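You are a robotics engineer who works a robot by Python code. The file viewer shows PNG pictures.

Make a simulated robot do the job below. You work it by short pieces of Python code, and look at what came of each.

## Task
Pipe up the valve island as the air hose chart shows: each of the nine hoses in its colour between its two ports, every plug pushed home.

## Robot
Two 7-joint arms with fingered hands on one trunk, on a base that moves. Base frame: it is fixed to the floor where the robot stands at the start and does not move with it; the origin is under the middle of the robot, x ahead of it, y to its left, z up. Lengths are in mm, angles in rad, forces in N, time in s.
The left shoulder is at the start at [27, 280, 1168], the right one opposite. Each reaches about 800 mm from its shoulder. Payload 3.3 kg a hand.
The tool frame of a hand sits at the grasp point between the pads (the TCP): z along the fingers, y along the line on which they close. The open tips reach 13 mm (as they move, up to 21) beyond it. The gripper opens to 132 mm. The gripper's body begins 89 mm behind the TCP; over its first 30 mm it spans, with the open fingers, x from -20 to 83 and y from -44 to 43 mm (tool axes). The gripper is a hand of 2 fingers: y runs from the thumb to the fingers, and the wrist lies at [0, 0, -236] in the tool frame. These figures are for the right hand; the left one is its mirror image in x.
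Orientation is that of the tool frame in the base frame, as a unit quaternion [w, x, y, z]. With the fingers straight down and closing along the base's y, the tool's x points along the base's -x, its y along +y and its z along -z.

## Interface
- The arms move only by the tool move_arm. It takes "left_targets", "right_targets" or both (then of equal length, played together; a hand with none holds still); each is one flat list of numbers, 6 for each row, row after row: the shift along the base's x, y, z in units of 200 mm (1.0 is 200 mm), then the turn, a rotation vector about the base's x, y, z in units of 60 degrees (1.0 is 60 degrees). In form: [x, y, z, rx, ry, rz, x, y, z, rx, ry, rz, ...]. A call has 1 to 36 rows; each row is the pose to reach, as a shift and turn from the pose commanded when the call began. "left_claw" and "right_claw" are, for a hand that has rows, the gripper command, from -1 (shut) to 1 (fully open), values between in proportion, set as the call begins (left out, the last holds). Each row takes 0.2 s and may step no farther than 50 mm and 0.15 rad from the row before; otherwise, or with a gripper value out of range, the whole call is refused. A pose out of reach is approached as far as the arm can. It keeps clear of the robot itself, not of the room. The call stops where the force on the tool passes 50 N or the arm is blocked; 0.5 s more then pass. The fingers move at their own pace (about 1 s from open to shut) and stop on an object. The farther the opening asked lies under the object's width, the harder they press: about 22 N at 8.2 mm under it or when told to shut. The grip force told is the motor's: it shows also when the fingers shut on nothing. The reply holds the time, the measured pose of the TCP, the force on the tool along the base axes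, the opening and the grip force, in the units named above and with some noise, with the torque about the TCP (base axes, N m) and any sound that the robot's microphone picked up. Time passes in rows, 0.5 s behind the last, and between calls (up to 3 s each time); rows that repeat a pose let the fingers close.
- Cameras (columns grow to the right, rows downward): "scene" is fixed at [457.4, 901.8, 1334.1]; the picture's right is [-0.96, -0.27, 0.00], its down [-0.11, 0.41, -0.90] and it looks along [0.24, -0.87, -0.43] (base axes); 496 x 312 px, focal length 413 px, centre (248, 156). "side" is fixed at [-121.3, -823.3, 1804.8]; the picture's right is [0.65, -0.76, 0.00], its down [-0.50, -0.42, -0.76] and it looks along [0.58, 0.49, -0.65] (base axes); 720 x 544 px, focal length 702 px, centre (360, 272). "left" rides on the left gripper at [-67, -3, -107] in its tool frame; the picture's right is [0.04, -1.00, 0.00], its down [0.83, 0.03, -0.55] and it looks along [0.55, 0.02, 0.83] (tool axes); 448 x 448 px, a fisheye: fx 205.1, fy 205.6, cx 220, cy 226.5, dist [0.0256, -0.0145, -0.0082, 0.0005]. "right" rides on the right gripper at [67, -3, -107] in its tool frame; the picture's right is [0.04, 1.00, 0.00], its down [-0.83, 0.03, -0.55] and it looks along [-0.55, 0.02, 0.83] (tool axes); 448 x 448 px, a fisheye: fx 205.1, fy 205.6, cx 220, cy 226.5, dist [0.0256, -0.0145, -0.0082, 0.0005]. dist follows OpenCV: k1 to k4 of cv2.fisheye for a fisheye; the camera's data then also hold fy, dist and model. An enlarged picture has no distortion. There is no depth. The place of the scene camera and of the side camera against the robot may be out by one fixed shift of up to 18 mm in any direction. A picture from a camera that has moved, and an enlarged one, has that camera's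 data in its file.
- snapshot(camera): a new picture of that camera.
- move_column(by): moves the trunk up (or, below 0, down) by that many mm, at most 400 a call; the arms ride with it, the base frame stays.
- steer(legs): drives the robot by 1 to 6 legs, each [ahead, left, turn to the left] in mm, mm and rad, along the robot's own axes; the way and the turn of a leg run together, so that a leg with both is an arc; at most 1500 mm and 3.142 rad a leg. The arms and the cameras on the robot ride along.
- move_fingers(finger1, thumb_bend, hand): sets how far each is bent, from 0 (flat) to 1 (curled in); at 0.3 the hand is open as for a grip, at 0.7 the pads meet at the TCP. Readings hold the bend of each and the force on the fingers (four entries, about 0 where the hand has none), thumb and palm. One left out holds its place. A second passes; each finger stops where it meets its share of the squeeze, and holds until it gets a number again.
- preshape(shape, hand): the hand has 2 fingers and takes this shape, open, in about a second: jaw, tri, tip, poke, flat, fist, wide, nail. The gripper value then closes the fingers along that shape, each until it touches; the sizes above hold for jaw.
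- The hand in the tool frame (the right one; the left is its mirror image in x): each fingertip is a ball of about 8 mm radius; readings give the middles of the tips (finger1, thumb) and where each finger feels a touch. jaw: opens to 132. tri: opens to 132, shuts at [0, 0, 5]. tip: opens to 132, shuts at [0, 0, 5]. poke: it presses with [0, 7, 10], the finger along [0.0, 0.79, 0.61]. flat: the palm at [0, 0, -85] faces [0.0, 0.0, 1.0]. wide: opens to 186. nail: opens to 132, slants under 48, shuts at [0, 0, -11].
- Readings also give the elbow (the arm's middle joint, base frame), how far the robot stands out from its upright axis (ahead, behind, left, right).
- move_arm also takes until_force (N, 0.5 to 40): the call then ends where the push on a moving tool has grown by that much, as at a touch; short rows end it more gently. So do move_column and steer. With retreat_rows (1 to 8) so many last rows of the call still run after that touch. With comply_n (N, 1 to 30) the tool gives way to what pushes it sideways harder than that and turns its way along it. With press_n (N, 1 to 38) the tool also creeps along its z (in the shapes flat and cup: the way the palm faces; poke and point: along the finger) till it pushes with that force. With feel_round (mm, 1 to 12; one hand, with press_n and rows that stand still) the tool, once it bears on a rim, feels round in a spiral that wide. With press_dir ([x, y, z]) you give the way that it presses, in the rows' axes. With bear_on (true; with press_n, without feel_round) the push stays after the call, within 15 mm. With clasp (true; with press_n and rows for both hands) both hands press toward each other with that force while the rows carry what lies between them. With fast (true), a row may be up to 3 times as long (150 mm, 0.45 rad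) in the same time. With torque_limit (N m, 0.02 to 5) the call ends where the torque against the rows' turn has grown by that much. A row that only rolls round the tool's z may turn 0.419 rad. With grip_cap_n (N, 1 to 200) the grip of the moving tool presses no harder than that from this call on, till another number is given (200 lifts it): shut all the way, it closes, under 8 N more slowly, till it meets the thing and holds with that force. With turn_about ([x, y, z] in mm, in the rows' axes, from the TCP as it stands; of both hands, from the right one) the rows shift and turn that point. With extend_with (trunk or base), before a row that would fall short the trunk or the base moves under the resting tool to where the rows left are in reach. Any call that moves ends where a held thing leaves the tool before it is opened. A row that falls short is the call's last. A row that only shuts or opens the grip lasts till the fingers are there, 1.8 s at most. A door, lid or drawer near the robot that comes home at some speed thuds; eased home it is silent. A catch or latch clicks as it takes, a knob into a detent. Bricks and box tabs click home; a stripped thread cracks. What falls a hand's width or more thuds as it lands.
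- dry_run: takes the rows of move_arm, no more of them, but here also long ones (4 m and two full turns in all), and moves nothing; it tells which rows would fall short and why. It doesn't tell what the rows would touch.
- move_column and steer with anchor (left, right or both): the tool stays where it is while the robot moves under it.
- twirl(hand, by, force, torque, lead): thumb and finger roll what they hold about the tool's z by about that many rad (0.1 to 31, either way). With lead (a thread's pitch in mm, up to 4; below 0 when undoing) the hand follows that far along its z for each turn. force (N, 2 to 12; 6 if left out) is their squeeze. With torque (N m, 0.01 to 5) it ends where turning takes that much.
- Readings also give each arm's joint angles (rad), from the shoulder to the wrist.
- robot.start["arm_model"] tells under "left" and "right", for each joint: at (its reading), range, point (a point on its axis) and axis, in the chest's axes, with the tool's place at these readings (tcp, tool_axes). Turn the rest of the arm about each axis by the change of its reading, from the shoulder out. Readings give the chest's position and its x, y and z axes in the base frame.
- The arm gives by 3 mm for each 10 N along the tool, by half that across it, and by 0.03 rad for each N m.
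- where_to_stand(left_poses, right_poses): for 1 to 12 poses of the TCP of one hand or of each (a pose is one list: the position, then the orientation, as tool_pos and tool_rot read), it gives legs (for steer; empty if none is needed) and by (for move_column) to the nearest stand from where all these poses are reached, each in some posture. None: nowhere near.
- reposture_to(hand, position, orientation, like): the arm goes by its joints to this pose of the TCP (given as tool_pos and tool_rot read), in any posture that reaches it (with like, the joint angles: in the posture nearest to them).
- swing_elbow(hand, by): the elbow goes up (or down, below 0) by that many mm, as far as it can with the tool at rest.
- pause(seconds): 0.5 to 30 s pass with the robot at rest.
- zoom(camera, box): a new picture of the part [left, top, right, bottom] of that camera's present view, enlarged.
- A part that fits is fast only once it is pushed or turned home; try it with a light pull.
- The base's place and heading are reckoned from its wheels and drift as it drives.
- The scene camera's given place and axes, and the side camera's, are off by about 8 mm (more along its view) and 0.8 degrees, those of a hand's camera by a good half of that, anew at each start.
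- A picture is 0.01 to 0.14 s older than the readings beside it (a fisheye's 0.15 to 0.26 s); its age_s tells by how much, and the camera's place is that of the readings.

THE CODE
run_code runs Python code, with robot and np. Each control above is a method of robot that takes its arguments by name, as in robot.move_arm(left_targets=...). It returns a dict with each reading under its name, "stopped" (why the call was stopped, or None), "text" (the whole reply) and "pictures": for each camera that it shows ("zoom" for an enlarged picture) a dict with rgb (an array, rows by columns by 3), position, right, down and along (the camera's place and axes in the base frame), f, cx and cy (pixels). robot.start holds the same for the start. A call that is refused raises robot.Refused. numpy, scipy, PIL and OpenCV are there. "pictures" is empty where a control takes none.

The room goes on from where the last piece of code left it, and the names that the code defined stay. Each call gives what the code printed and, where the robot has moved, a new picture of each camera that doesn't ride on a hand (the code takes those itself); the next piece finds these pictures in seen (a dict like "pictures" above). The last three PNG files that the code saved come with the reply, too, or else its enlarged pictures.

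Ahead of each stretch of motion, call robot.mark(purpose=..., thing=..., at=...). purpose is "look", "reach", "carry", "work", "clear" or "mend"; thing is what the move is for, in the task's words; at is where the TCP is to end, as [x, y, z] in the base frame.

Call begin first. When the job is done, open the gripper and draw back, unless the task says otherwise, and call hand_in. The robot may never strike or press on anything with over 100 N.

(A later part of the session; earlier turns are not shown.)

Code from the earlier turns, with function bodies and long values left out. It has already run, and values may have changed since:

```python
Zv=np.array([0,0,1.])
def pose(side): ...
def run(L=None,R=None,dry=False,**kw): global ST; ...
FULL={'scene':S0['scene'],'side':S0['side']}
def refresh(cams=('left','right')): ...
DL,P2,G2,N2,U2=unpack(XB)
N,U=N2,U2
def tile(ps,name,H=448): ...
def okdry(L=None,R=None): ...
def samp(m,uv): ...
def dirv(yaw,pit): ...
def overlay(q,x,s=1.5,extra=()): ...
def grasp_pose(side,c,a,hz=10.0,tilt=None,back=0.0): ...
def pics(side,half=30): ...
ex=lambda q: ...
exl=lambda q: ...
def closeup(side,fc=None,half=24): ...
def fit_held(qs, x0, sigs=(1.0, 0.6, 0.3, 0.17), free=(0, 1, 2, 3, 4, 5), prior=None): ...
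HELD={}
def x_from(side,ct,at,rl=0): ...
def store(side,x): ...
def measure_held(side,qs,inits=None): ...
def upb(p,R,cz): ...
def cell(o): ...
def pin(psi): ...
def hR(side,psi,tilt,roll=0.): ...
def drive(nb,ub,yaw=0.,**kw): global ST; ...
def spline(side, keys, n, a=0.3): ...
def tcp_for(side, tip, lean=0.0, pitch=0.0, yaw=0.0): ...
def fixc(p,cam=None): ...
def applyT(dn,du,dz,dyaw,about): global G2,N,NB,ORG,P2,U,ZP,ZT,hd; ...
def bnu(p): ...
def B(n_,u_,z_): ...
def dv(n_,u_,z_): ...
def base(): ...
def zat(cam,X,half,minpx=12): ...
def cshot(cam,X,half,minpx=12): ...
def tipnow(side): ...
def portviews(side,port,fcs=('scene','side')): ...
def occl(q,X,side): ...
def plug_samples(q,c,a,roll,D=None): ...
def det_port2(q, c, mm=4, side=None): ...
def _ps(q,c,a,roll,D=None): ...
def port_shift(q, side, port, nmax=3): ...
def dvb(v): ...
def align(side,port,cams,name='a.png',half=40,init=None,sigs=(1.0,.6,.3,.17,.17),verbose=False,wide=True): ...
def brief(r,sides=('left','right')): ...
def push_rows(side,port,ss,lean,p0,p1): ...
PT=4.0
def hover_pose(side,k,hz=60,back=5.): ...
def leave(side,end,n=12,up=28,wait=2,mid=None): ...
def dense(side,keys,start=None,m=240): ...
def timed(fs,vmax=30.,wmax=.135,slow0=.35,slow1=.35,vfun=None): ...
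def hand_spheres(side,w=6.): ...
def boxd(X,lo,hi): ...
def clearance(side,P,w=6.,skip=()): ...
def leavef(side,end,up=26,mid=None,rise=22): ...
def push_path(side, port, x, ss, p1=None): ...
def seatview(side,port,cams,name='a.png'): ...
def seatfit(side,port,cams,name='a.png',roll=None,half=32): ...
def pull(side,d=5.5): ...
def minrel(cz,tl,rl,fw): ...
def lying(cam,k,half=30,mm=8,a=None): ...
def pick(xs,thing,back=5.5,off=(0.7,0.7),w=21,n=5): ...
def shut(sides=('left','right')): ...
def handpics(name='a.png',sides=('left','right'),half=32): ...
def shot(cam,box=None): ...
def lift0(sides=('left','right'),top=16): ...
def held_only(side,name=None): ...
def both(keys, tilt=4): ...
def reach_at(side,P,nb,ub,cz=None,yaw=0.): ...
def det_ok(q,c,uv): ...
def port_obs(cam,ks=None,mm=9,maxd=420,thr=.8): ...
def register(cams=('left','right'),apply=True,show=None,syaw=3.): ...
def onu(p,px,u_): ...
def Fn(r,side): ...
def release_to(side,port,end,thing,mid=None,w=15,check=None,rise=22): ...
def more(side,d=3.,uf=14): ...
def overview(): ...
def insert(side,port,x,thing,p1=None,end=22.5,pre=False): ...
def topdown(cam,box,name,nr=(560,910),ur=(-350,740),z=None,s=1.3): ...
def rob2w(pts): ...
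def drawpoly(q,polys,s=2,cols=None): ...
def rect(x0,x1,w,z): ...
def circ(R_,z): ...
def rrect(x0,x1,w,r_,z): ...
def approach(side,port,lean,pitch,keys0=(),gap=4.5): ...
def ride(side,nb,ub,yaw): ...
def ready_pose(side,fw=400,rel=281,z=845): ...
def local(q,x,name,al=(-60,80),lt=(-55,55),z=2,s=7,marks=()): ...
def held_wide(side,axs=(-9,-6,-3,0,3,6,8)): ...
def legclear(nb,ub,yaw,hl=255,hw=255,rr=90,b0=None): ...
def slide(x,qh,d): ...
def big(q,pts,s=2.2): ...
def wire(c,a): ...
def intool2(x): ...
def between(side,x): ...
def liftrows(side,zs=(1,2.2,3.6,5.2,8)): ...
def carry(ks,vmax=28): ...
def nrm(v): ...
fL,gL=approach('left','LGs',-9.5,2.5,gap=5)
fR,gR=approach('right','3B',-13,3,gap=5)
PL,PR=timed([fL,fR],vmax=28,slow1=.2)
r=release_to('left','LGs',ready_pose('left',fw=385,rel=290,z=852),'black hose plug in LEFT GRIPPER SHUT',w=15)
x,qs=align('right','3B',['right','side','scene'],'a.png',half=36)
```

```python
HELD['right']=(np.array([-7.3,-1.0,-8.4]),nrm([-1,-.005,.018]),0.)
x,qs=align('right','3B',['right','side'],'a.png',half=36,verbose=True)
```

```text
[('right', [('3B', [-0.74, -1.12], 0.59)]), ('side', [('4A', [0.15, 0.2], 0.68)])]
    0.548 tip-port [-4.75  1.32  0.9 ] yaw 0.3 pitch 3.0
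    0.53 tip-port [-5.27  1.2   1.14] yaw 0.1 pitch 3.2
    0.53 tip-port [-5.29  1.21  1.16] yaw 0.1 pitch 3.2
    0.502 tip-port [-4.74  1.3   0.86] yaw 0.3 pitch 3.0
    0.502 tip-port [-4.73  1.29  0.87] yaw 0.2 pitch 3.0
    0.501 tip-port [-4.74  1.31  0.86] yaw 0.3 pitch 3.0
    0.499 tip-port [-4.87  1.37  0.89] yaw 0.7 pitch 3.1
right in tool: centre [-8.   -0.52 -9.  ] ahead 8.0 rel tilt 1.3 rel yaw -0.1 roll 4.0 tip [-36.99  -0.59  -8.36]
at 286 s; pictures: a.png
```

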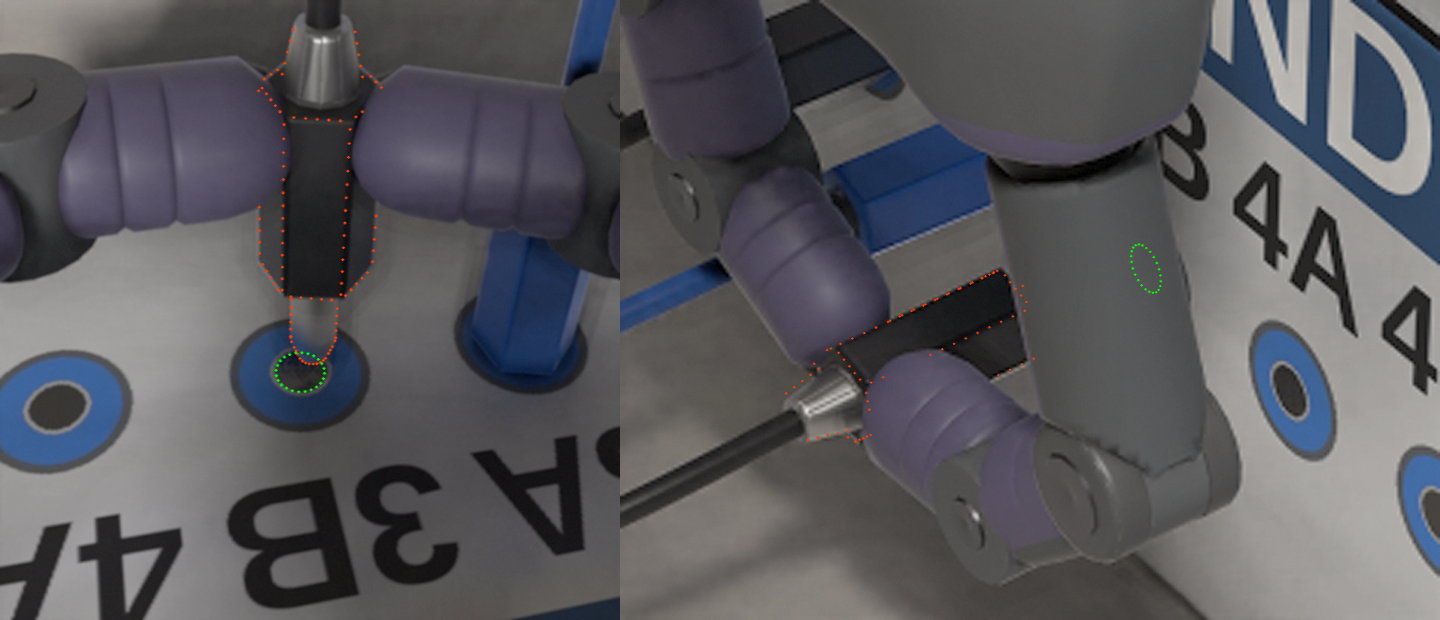

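```python
r=insert('right','3B',x,'black hose plug into 3B',pre=True); print(r.get('snap'),r.get('pull'))
seatview('right','3B',['right','side'])
```

```text
{'box': (3.6, 1), 'valve': (15.0, 1), 'knob': (23.0, 1), 'plug': (2.7, 1)}
t 287.5 stopped None
right nuz [872.79 267.22 800.3 ] F [-3.28  0.21 -1.5 ] T [0.01, 0.0, 0.03] w 6.9 g 22.0 ff [18.9 18.   0. ] q [ 1.8   0.01 -2.23  1.02 -0.81  0.52  1.19]
  > stops so far: 1
t 289.1 stopped None
right nuz [886.93 268.31 801.9 ] F [-16.83  -2.58   5.1 ] T [0.04, -0.06, -0.01] w 7.1 g 22.3 ff [23.7 23.2  0. ] q [ 1.75 -0.05 -2.23  0.83 -0.86  0.61  1.09]
  > heard: snap
  > stops so far: 1
t 290.0 stopped None
right nuz [886.47 268.08 802.2 ] F [ 4.54 -0.76  1.12] T [0.05, 0.07, 0.0] w 7.0 g 21.9 ff [21.6 21.1  0. ] q [ 1.77 -0.02 -2.2   0.9  -0.87  0.55  1.1 ]
  > stops so far: 1
True 4.539099352521104
at 290 s; pictures: scene, side, a.png
```

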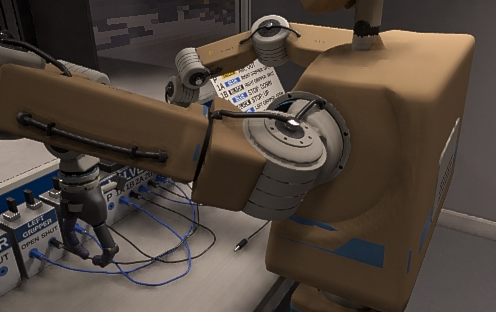

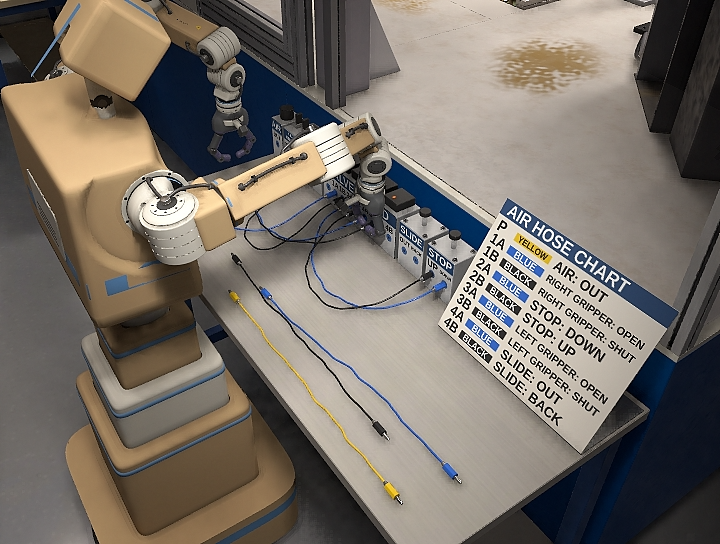

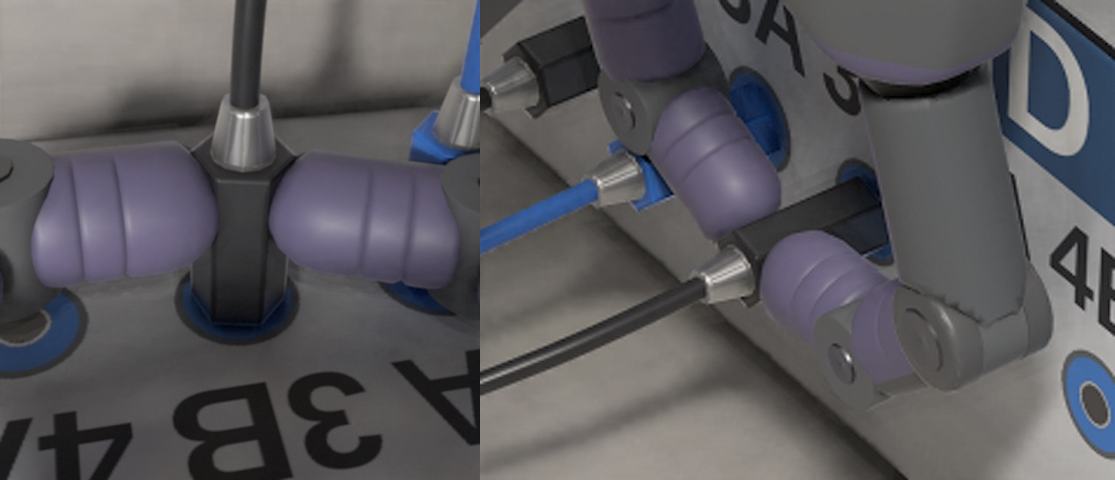

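```python
r=release_to('right','3B',ready_pose('right',fw=420,rel=286,z=852),'black hose plug in 3B',w=15,rise=14)
st=(214,-46,0); print(legclear(*st))
if r is not None and r['stopped'] is None:
    robot.mark(purpose='reach',thing='blue hose for 4A',at=[float(v) for v in ride('left',*st)])
    r=drive(*st); brief(r); print(base())
    ob=register(show='a.png',syaw=8.); print(base())
    refresh(); tile([FULL['left'],FULL['right']],'c.png',700)
    xL,qL=lying('left','7L',mm=14,a=U); xR,qR=lying('right','7R',mm=14)
    tile([overlay(qL,xL),overlay(qR,xR)],'b.png',520)
```

```text
17 {'box': (1.8, 0), 'valve': (13.3, 0), 'knob': (21.3, 0), 'plug': (0.2, 0)}
t 295.3 stopped None
right nuz [766.74  66.38 852.6 ] F [ 1.65  0.05 -0.3 ] T [0.0, 0.02, -0.01] w 14.8 g 0.1 ff [0.  0.1 0. ] q [ 2.01  0.55 -2.08  1.72 -1.29  0.25  2.69]
  > stops so far: 1
(np.float64(69.6), np.float64(15.6))
t 298.1 stopped None
left nuz [595.9  231.01 850.1 ] F [ 0.03 -0.1  -0.4 ] T [-0.01, 0.01, -0.04] w 13.2 g 0.0 ff [0.  0.1 0. ] q [ 2.03  0.62 -2.06  1.93 -1.29  0.21  2.83]
right nuz [ 625.17 -345.07  851.4 ] F [-0.08 -0.44  0.1 ] T [-0.02, -0.01, 0.03] w 14.8 g 0.1 ff [0. 0. 0.] q [ 2.01  0.54 -2.07  1.72 -1.29  0.25  2.69]
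  > stops so far: 1
(np.float64(212.3), np.float64(-56.1), np.float64(-0.6))
no ports seen
(np.float64(212.3), np.float64(-56.1), np.float64(-0.6))
7L at [597.43 226.57 768.22] moved [-2.57 -8.43  0.  ] yaw 90.0 score 0.5
7R at [ 635.35 -339.39  768.18] moved [-2.14 -3.43  0.  ] yaw -90.7 score 0.45
at 298 s; pictures: scene, side, c.png, b.png
```

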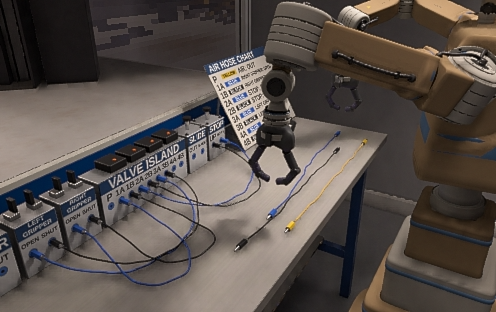

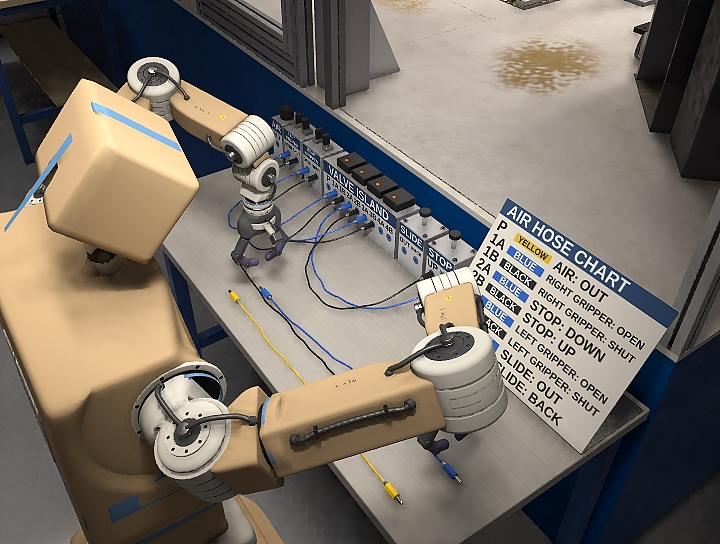

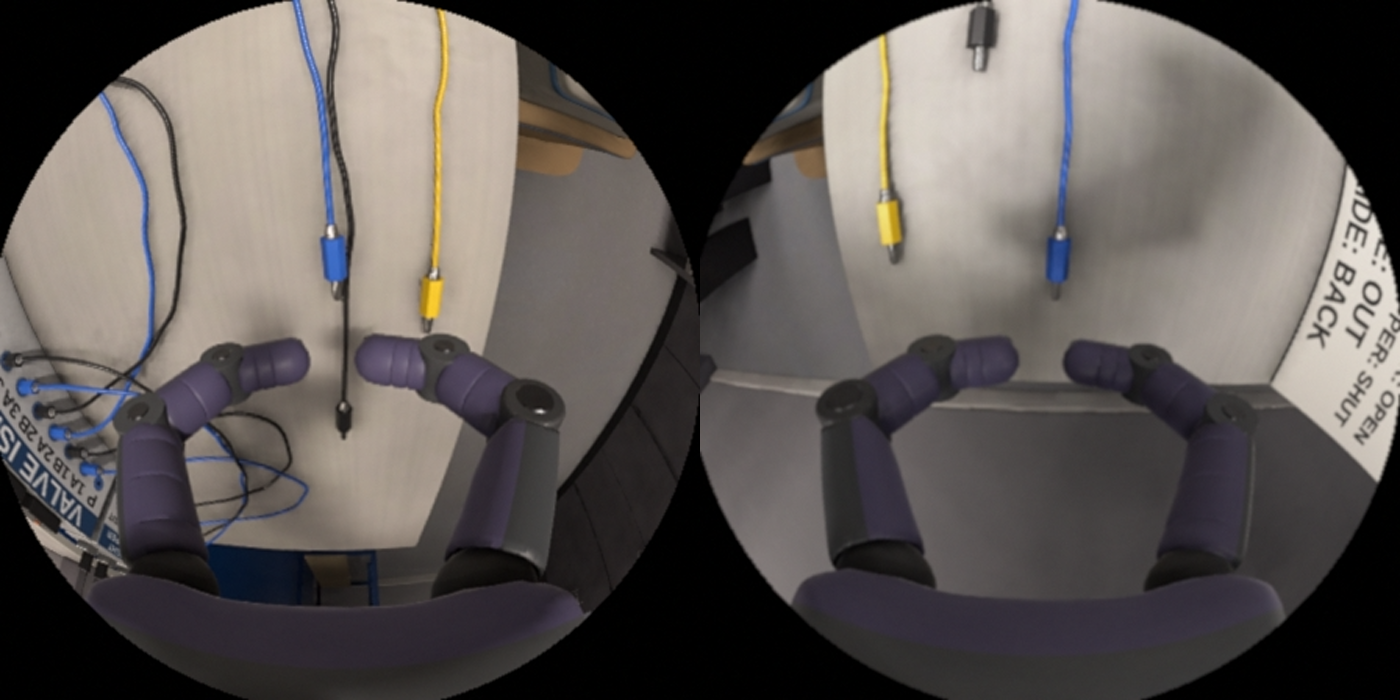

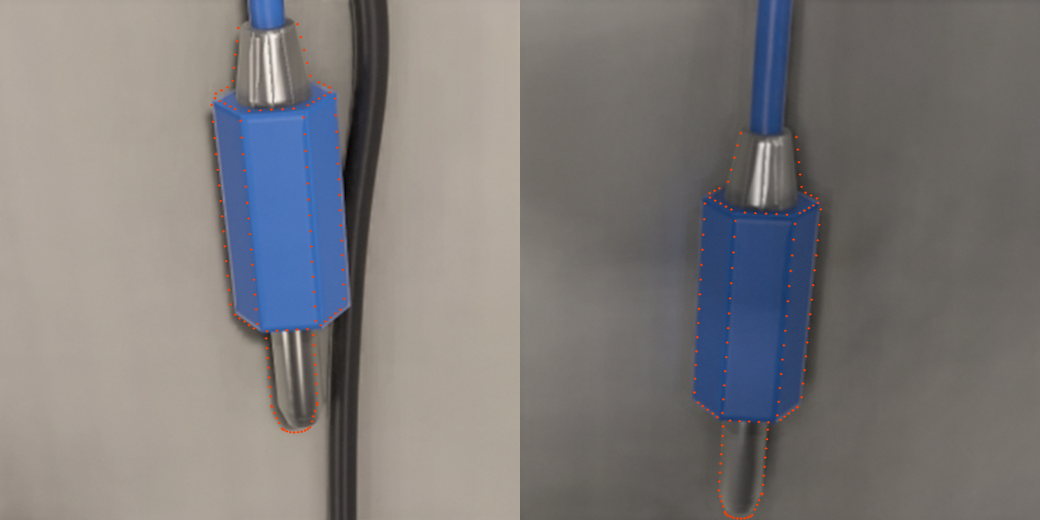

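```python
aL=dirv(np.radians(xL[3]),0); bL=-np.cross(Zv,aL)
xs0=xL.copy(); xs0[:3]=xL[:3]+aL*52+bL*23.5
r=pick({'left':xs0,'right':xR},'blue hose for 4A',back=6,off=(0,-0.9),w=20.5,n=7)
handpics('b.png',half=45)
g=grasp_pose('left',xL[:3],aL,10.5,tilt=np.radians(PT),back=6); z0=pose('left')[0][2]+0.8; print(z0)
if r is not None and z0<759.6:
    P=[(np.r_[(g[0]+aL*a_+bL*b_)[:2],z0],g[1]) for a_,b_ in [(52,19),(51,12),(49,5),(45,-.5),(38,-2),(29,-2),(20,-1.8),(11,-1.4),(4,-1),(0,-.8)]]
    if okdry(P):
        r=run(P,until_force=6); brief(r,('left',)); print(dvb(pose('left')[0]-P[-1][0]))
    handpics(half=32)
```

```text
left {}
right {}
left off target [-0.12  0.24  1.35]
right off target [-0.23 -1.07 -0.65]
t 301.3 stopped None
left nuz [620.48 274.54 757.3 ] F [0.25 0.07 1.07] T [-0.04, -0.03, 0.0] w 18.5 g 0.0 ff [1.3 0.1 0. ] q [ 1.8   0.66 -2.15  1.68 -1.14  0.05  2.58]
right nuz [ 633.64 -335.71  756.1 ] F [-0.09 -0.47  1.21] T [0.01, -0.03, 0.04] w 19.5 g 0.0 ff [1.1 2.  0. ] q [ 1.76  0.47 -2.11  1.56 -1.16  0.1   2.65]
  > stops so far: 1
758.0999999999999
t 304.6 stopped None
left nuz [594.98 221.39 757.3 ] F [-0.21  0.36  1.2 ] T [0.0, 0.02, 0.0] w 20.3 g 0.0 ff [0.  0.1 0. ] q [ 1.76  0.57 -2.08  1.81 -1.19 -0.    2.8 ]
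  > stops so far: 1
[-1.66 -0.16 -0.8 ]
at 305 s; pictures: scene, side, b.png, a.png
```

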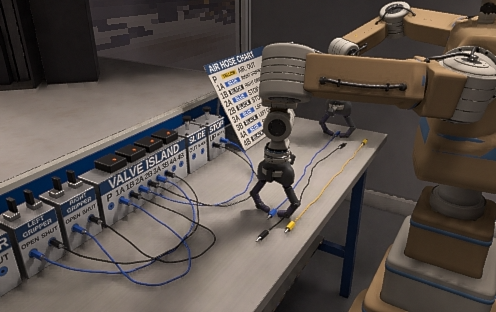

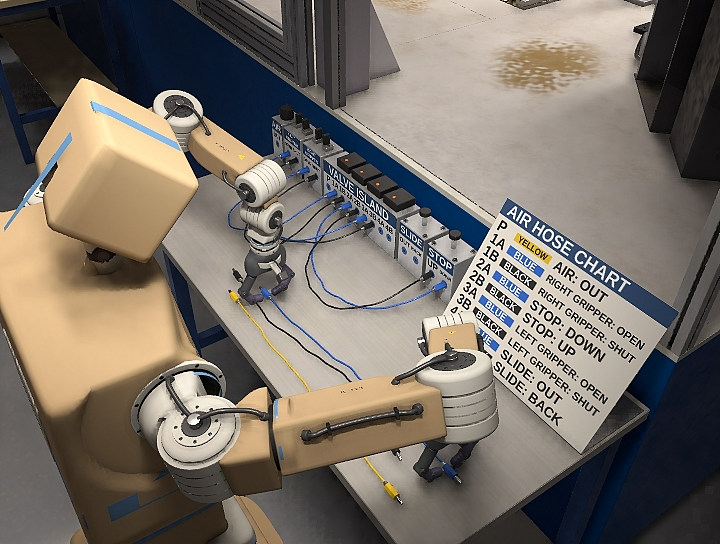

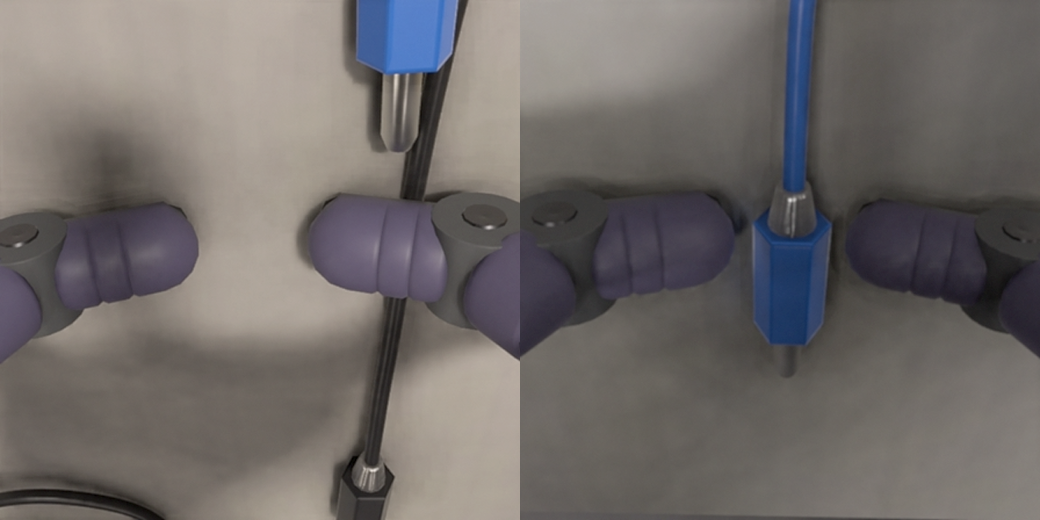

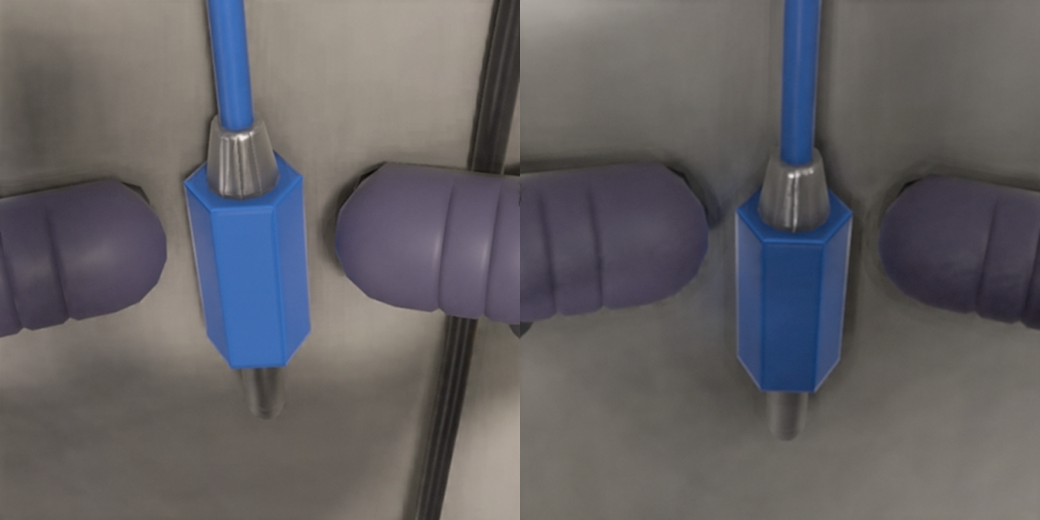

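```python
p0,R0=pose('left'); d=R0@np.array([-2.8,0,0]); d[2]=0
r=run([(p0+d*k,R0) for k in (.7,1)],press_n=2,press_dir=[0,0,-1]); handpics('b.png')
r=shut()
ims=[held_only(s) for s in ('left','right')]; tile(ims,'a.png',520)
```

```text
t 307.6 stopped None
left nuz [596.16 217.57 758.7 ] F [ 0.24 -0.47  3.25] T [-0.04, 0.01, 0.0] w 8.0 g 22.3 ff [18.8 18.1  0. ] q [ 1.76  0.56 -2.07  1.81 -1.19 -0.01  2.81]
right nuz [ 633.63 -336.03  755.8 ] F [ 0.11 -0.16  4.04] T [0.0, 0.0, 0.01] w 10.9 g 5.2 ff [4.8 4.5 0. ] q [ 1.76  0.47 -2.11  1.56 -1.16  0.1   2.65]
  > stops so far: 1
score 0.42 left in tool: centre [ 8.41 -0.36 -8.15] ahead 8.4 rel tilt 2.8 rel yaw -0.8 roll 3.7 tip [37.37 -0.76 -6.71]
score 0.47 right in tool: centre [ -7.61  -0.58 -10.34] ahead 7.6 rel tilt 5.2 rel yaw -0.2 roll 0.6 tip [-36.49  -0.69  -7.71]
at 308 s; pictures: scene, side, b.png, a.png
```

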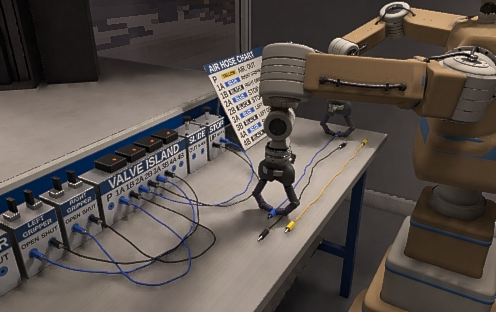

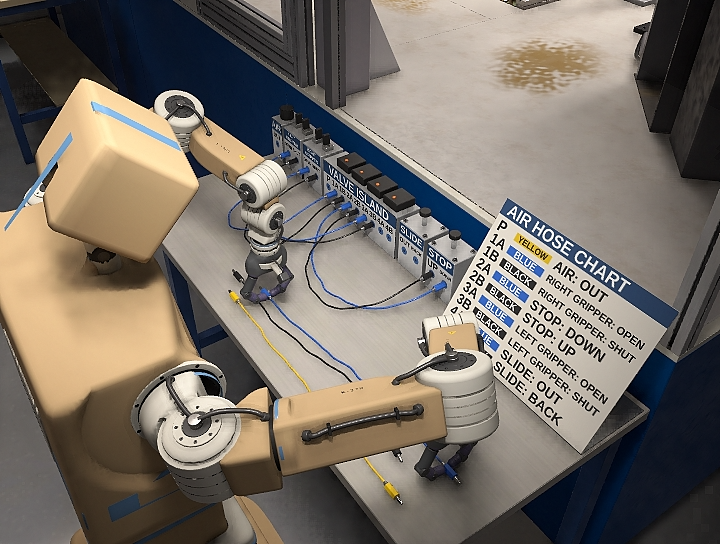

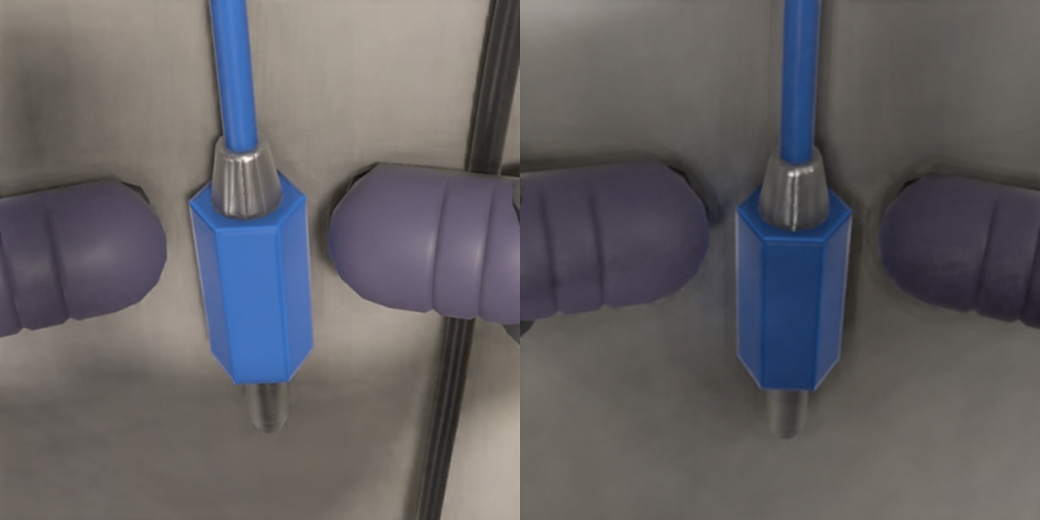

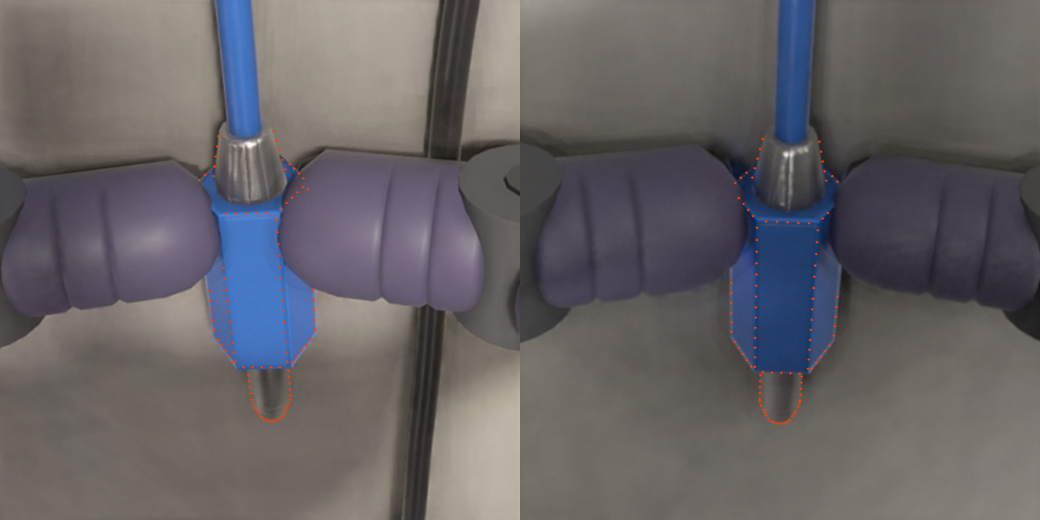

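```python
robot.mark(purpose='carry',thing='blue hose for 4A',at=[float(v) for v in pose('left')[0]+Zv*8])
r=run(liftrows('left'),liftrows('right')); brief(r)
ims=[held_only(s) for s in ('left','right')]; tile(ims,'a.png',520)
```

```text
t 309.1 stopped None
left nuz [592.45 216.73 765.  ] F [-0.37  0.21 -0.1 ] T [0.01, 0.0, -0.02] w 7.2 g 22.2 ff [18.  17.3  0. ] q [ 1.78  0.57 -2.06  1.84 -1.21  0.    2.83]
right nuz [ 630.99 -334.8   762.5 ] F [-0.19 -0.05 -0.2 ] T [0.03, 0.01, -0.01] w 7.2 g 10.4 ff [6.4 6.3 0.1] q [ 1.77  0.48 -2.1   1.59 -1.18  0.1   2.67]
  > stops so far: 1
score 0.46 left in tool: centre [ 8.1  -0.47 -8.15] ahead 8.1 rel tilt 1.9 rel yaw -0.6 roll 4.1 tip [37.08 -0.76 -7.19]
score 0.43 right in tool: centre [-6.86 -0.72 -8.29] ahead 6.9 rel tilt 2.2 rel yaw 0.3 roll -0.7 tip [-35.83  -0.58  -7.16]
at 309 s; pictures: scene, side, a.png
```

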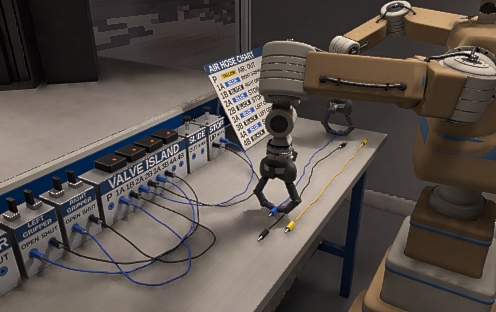

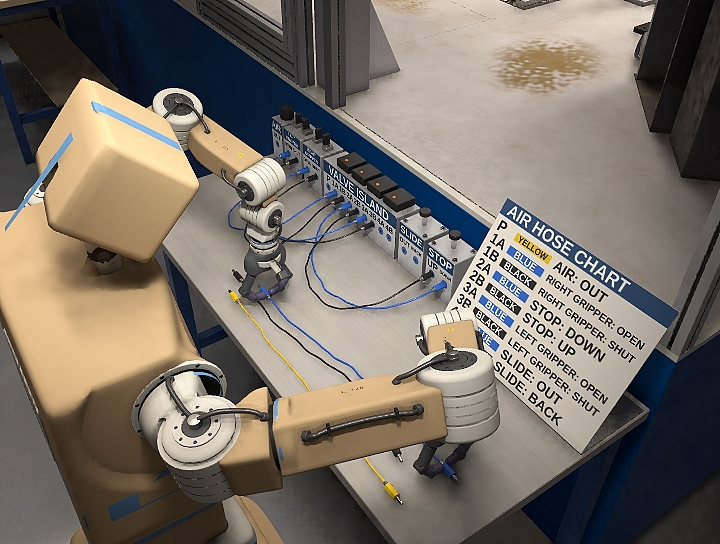

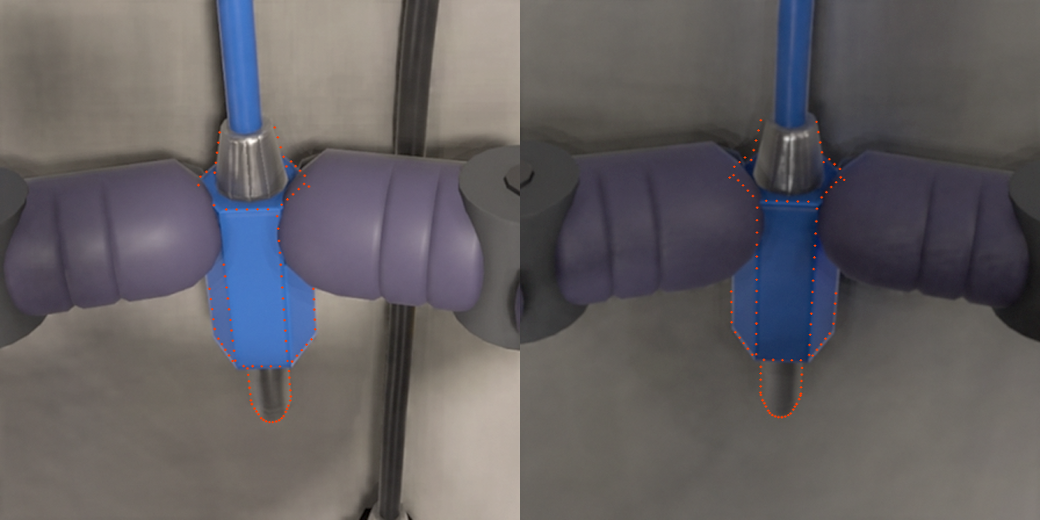

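```python
r=robot.pause(seconds=0.5); ST=r; brief(r); print(ST['right_bend'],ST['left_bend'],ST['right_touch'],ST['right_fingertips'])
```

```text
t 309.9 stopped None
left nuz [592.57 216.66 764.9 ] F [-0.19  0.08  0.12] T [-0.02, -0.02, 0.01] w 7.2 g 21.5 ff [18.  17.3  0. ] q [ 1.78  0.57 -2.06  1.84 -1.21  0.    2.83]
right nuz [ 631.2  -335.15  763.  ] F [ 0.38 -0.23 -0.77] T [0.01, 0.02, -0.01] w 5.5 g 17.4 ff [12.9 13.   0. ] q [ 1.78  0.48 -2.1   1.59 -1.18  0.1   2.67]
  > stops so far: 1
[0.74, 0.58] [0.74, 0.58] [[0.1, 4.8, -6.8], [-0.4, -6.7, -7.0]] [[-0.2, 9.8, -11.3], [0.9, -11.5, -12.0]]
at 310 s; pictures: scene, side
```

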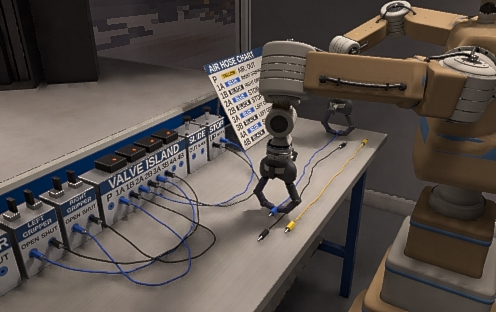

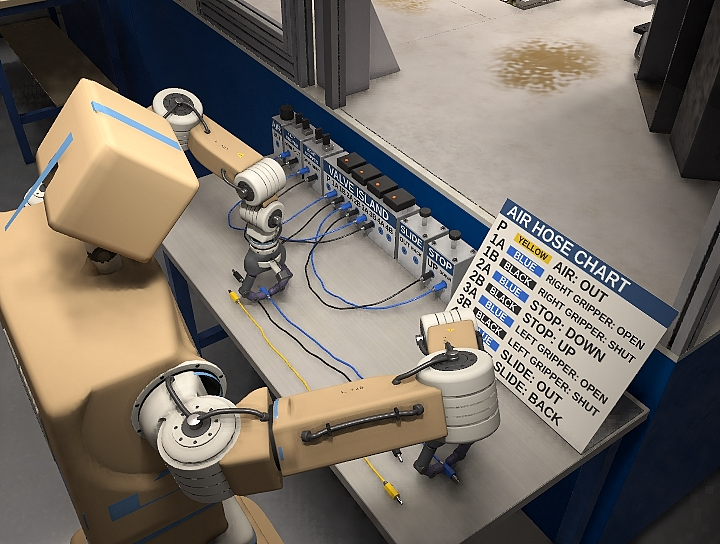

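```python
fL=dense('left',[(.3,B(592,207,800),hR('left',82,4)),(.62,B(586,188,865),hR('left',62,4)),(1,B(575,154,950),hR('left',40,4))])
fR=dense('right',[(.3,B(624,-324,800),hR('right',-82,4)),(.62,B(604,-302,865),hR('right',-62,4)),(1,B(575,-266,950),hR('right',-40,4))])
PL,PR=timed([fL,fR],vmax=30,slow0=.25); print(len(PL),[round(float(np.linalg.norm(a[0]-b[0]))) for a,b in zip(PL,PR)])
if okdry(PL,PR):
    robot.mark(purpose='carry',thing='blue hose for 4A',at=[float(v) for v in PL[-1][0]])
    r=run(PL,PR); brief(r)
    ims=[held_only(s) for s in ('left','right')]; tile(ims,'a.png',420)
    tile([FULL['left'],FULL['right']],'b.png',600)
for l in (-13,-14,-15,-16): print(l,clearance('left',[tcp_for('left',P2['4A']+N*16.5,l,3)],6),clearance('left',[tcp_for('left',P2['4A']+N*16.5,l,3)],15))
for nb,ub,yw in ((352,0,0),(352,20,0),(352,40,0),(352,60,0),(335,60,-8),(335,90,-8)):
    print(nb,ub,yw,[reach_at('left',tcp_for('left',P2['4A']+N*s,-15,3),nb,ub,yaw=yw) for s in (-5,22)])
for ub in (150,170,190,210,230,250):
    print(ub,[[reach_at('right',tcp_for('right',P2['SLo']+N*s,l,3),352,ub) for s in (22,)] for l in (0,-8,-14,-20)])
```

```text
10 [549, 541, 528, 514, 500, 484, 465, 445, 430, 420]
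t 312.6 stopped None
left nuz [575.01 153.08 950.9 ] F [ 0.63  0.7  -0.5 ] T [0.0, 0.0, -0.01] w 7.1 g 22.4 ff [18.8 18.2  0. ] q [ 2.35  0.43 -2.02  2.04 -1.22  0.47  2.25]
right nuz [ 575.27 -265.65  950.8 ] F [-0.37  0.94 -0.4 ] T [0.02, -0.01, -0.01] w 4.3 g 22.5 ff [19.4 19.3  0. ] q [ 2.34  0.42 -2.01  2.02 -1.23  0.47  2.22]
  > stops so far: 1
score 0.54 left in tool: centre [ 7.63 -0.31 -9.04] ahead 7.6 rel tilt 1.0 rel yaw -0.1 roll 2.5 tip [36.62 -0.35 -8.55]
score 0.48 right in tool: centre [-6.75 -0.66 -8.06] ahead 6.7 rel tilt 2.4 rel yaw -0.1 roll 0.9 tip [-35.72  -0.72  -6.86]
-13 {'box': (2.4, 0), 'valve': (14.5, 0), 'knob': (22.3, 0), 'plug': (0.3, 0)} {'box': (2.4, 0), 'valve': (14.5, 0), 'knob': (22.3, 0), 'plug': (-1.2, 0)}
-14 {'box': (2.1, 0), 'valve': (14.4, 0), 'knob': (22.3, 0), 'plug': (0.7, 0)} {'box': (2.1, 0), 'valve': (14.4, 0), 'knob': (22.3, 0), 'plug': (-0.7, 0)}
-15 {'box': (1.8, 0), 'valve': (14.4, 0), 'knob': (22.2, 0), 'plug': (1.1, 0)} {'box': (1.8, 0), 'valve': (14.4, 0), 'knob': (22.2, 0), 'plug': (-0.2, 0)}
-16 {'box': (1.6, 0), 'valve': (14.4, 0), 'knob': (22.2, 0), 'plug': (1.6, 0)} {'box': (1.6, 0), 'valve': (14.4, 0), 'knob': (22.2, 0), 'plug': (0.3, 0)}
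352 0 0 [(0.0, 0.15, 0.87), (0.0, 0.04, 0.46)]
352 20 0 [(0.0, 0.14, 0.8), (13.3, 0.0, 0.4)]
352 40 0 [(0.0, 0.14, 0.71), (26.1, 0.0, 0.63)]
352 60 0 [(0.0, 0.13, 0.6), (40.8, 0.0, 0.6)]
335 60 -8 [(0.0, 0.15, 0.94), (0.0, 0.14, 0.53)]
335 90 -8 [(0.0, 0.14, 0.79), (16.2, 0.0, 0.39)]
150 [[(88.2, 0.0, 0.59)], [(35.5, 0.0, 0.58)], [(0.0, 0.05, 0.46)], [(0.0, 0.16, 0.52)]]
170 [[(66.4, 0.0, 0.6)], [(13.6, 0.0, 0.42)], [(0.0, 0.12, 0.51)], [(0.0, 0.23, 0.56)]]
190 [[(40.0, 0.0, 0.57)], [(0.0, 0.07, 0.49)], [(0.0, 0.19, 0.55)], [(0.0, 0.3, 0.6)]]
210 [[(25.1, 0.0, 0.57)], [(0.0, 0.14, 0.53)], [(0.0, 0.26, 0.58)], [(0.0, 0.38, 0.66)]]
230 [[(5.2, 0.0, 0.46)], [(0.0, 0.21, 0.56)], [(0.0, 0.34, 0.64)], [(0.0, 0.4, 0.72)]]
250 [[(0.0, 0.11, 0.51)], [(0.0, 0.29, 0.6)], [(0.0, 0.35, 0.7)], [(0.0, 0.39, 0.78)]]
at 313 s; pictures: scene, side, a.png, b.png
```

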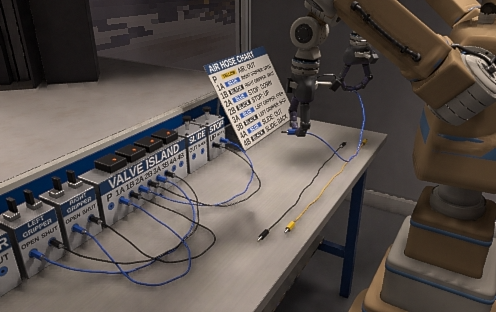

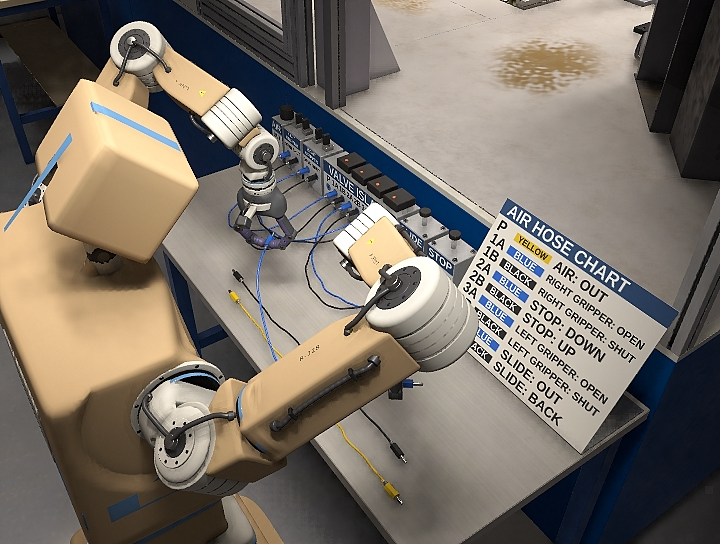

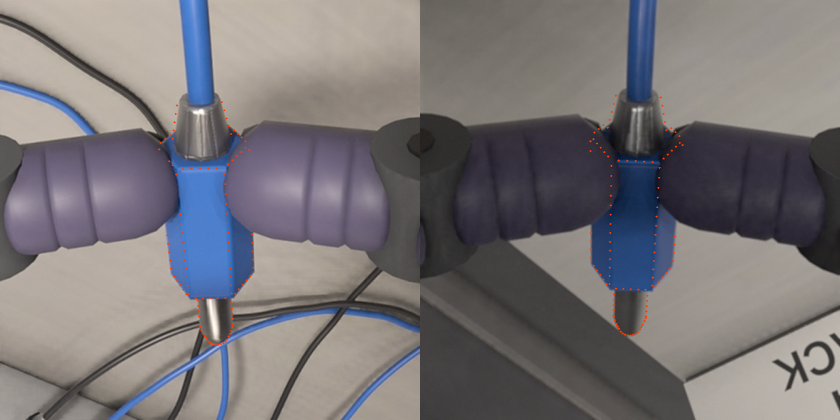

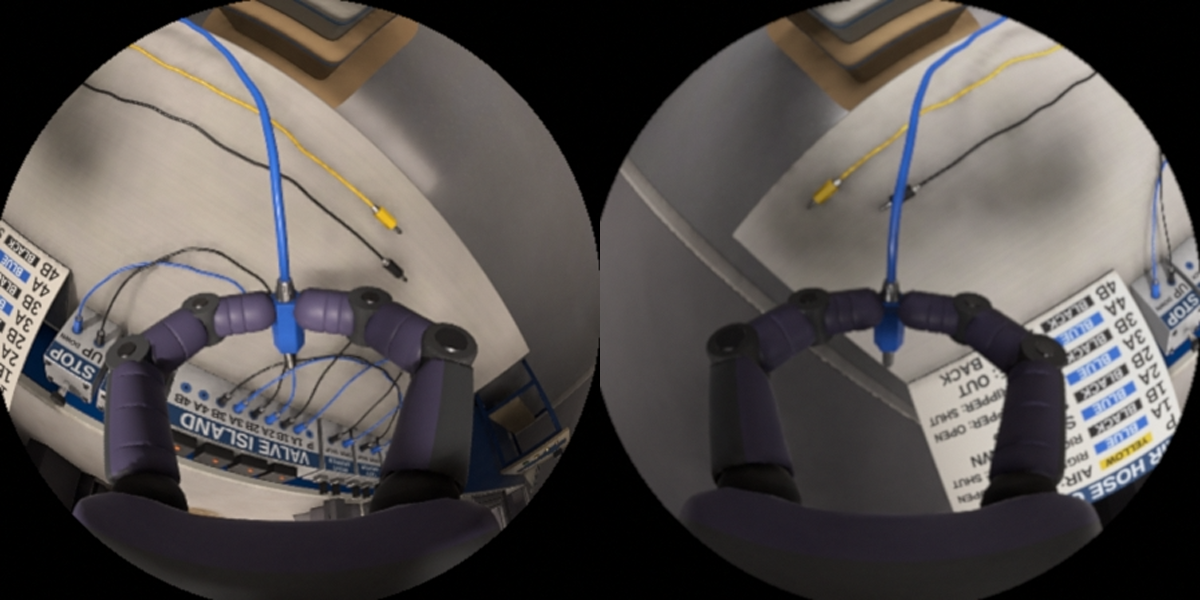

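```python
st=(349,-38,0); print(legclear(*st),[reach_at('left',tcp_for('left',P2['4A']+N*s,-15,3),*st[:2]) for s in (-5,22)])
robot.mark(purpose='carry',thing='blue hose for 4A',at=[float(v) for v in ride('left',*st)])
r=drive(*st); brief(r,()); print(base())
ob=register(show='a.png'); print(base())
print([reach_at('left',tcp_for('left',P2['4A']+N*s,-15,3),*base()[:2]) for s in (-5,22)])
HELD['left']=(np.array([8.0,-.3,-8.5]),nrm([1,-.003,.012]),2.5)
fL,gL=approach('left','4A',-15,3.2,gap=5)
fR=dense('right',[(.85,B(728,-133,946),hR('right',-34,4)),(1,B(730,-130,945),hR('right',-34,4))])
PL,PR=timed([fL,fR],vmax=28,slow1=.2); print(len(PL),clearance('left',PL),clearance('right',PR))
print(okdry(PL+[tcp_for('left',P2['4A']+N*22,-15,3.2)],PR+PR[-1:]))
```

```text
(np.float64(107.0), np.float64(21.0)) [(0.0, 0.16, 0.92), (0.0, 0.16, 0.48)]
t 314.2 stopped None
  > stops so far: 1
(np.float64(353.7), np.float64(-36.5), np.float64(-0.6))
register [('l', '4A'), ('l', 'SLb')] dn du dz [-0.81 -7.55 -0.  ] yaw deg -0.0 rms 0.31
(np.float64(354.5), np.float64(-29.0), np.float64(-0.59))
[(0.0, 0.16, 0.95), (0.0, 0.15, 0.52)]
11 {'box': (23.5, 10), 'plug': (8.4, 10)} {}
True
at 315 s; pictures: scene, side, a.png
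```

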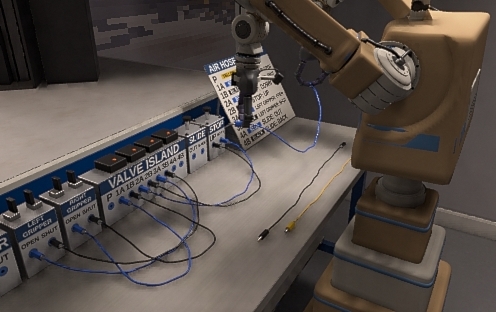

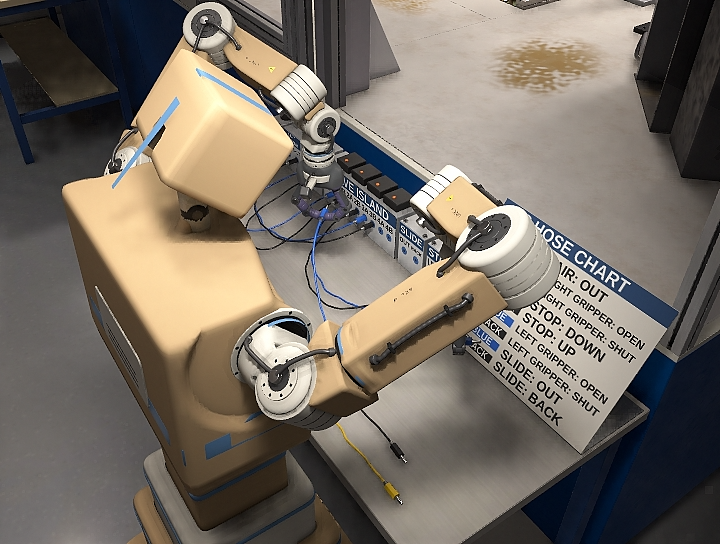

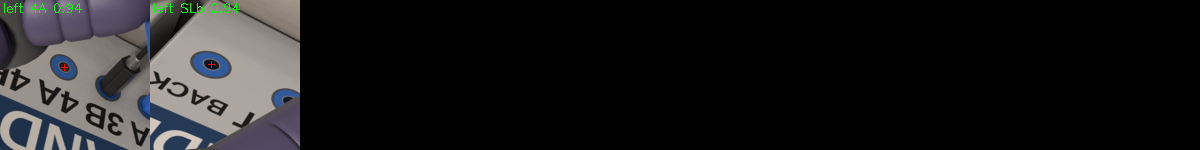

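```python
robot.mark(purpose='carry',thing='blue hose plug to 4A',at=[float(v) for v in gL[0]])
r=run(PL,PR); brief(r)
x,qs=align('left','4A',['left','scene'],'a.png',half=36)
```

```text
t 317.6 stopped None
left nuz [864.74 235.17 801.7 ] F [ 0.22 -0.77 -0.3 ] T [0.0, 0.01, 0.03] w 7.1 g 22.1 ff [19.8 18.8  0. ] q [ 1.84  0.09 -2.33  1.08 -1.19  0.34  1.  ]
right nuz [ 730.84 -129.86  943.9 ] F [-0.47  0.18  0.6 ] T [0.0, -0.02, 0.0] w 4.3 g 22.1 ff [19.5 19.3  0.1] q [ 2.25  0.07 -1.93  1.72 -1.21  0.52  2.21]
  > stops so far: 1
[('left', [('4A', [-0.56, -0.54], 0.59)]), ('scene', [('4A', [0.25, 0.44], 0.52), ('4B', [0.46, 0.23], 0.65)])]
    0.507 tip-port [-2.11  1.37 -0.27] yaw 0.3 pitch 1.7
    0.507 tip-port [-2.13  1.37 -0.26] yaw 0.3 pitch 1.6
    0.506 tip-port [-2.1   1.39 -0.3 ] yaw 0.3 pitch 1.6
left in tool: centre [ 9.14 -0.93 -8.62] ahead 9.1 rel tilt 2.0 rel yaw 0.2 roll 4.2 tip [38.12 -0.84 -7.63]
at 318 s; pictures: scene, side, a.png
```

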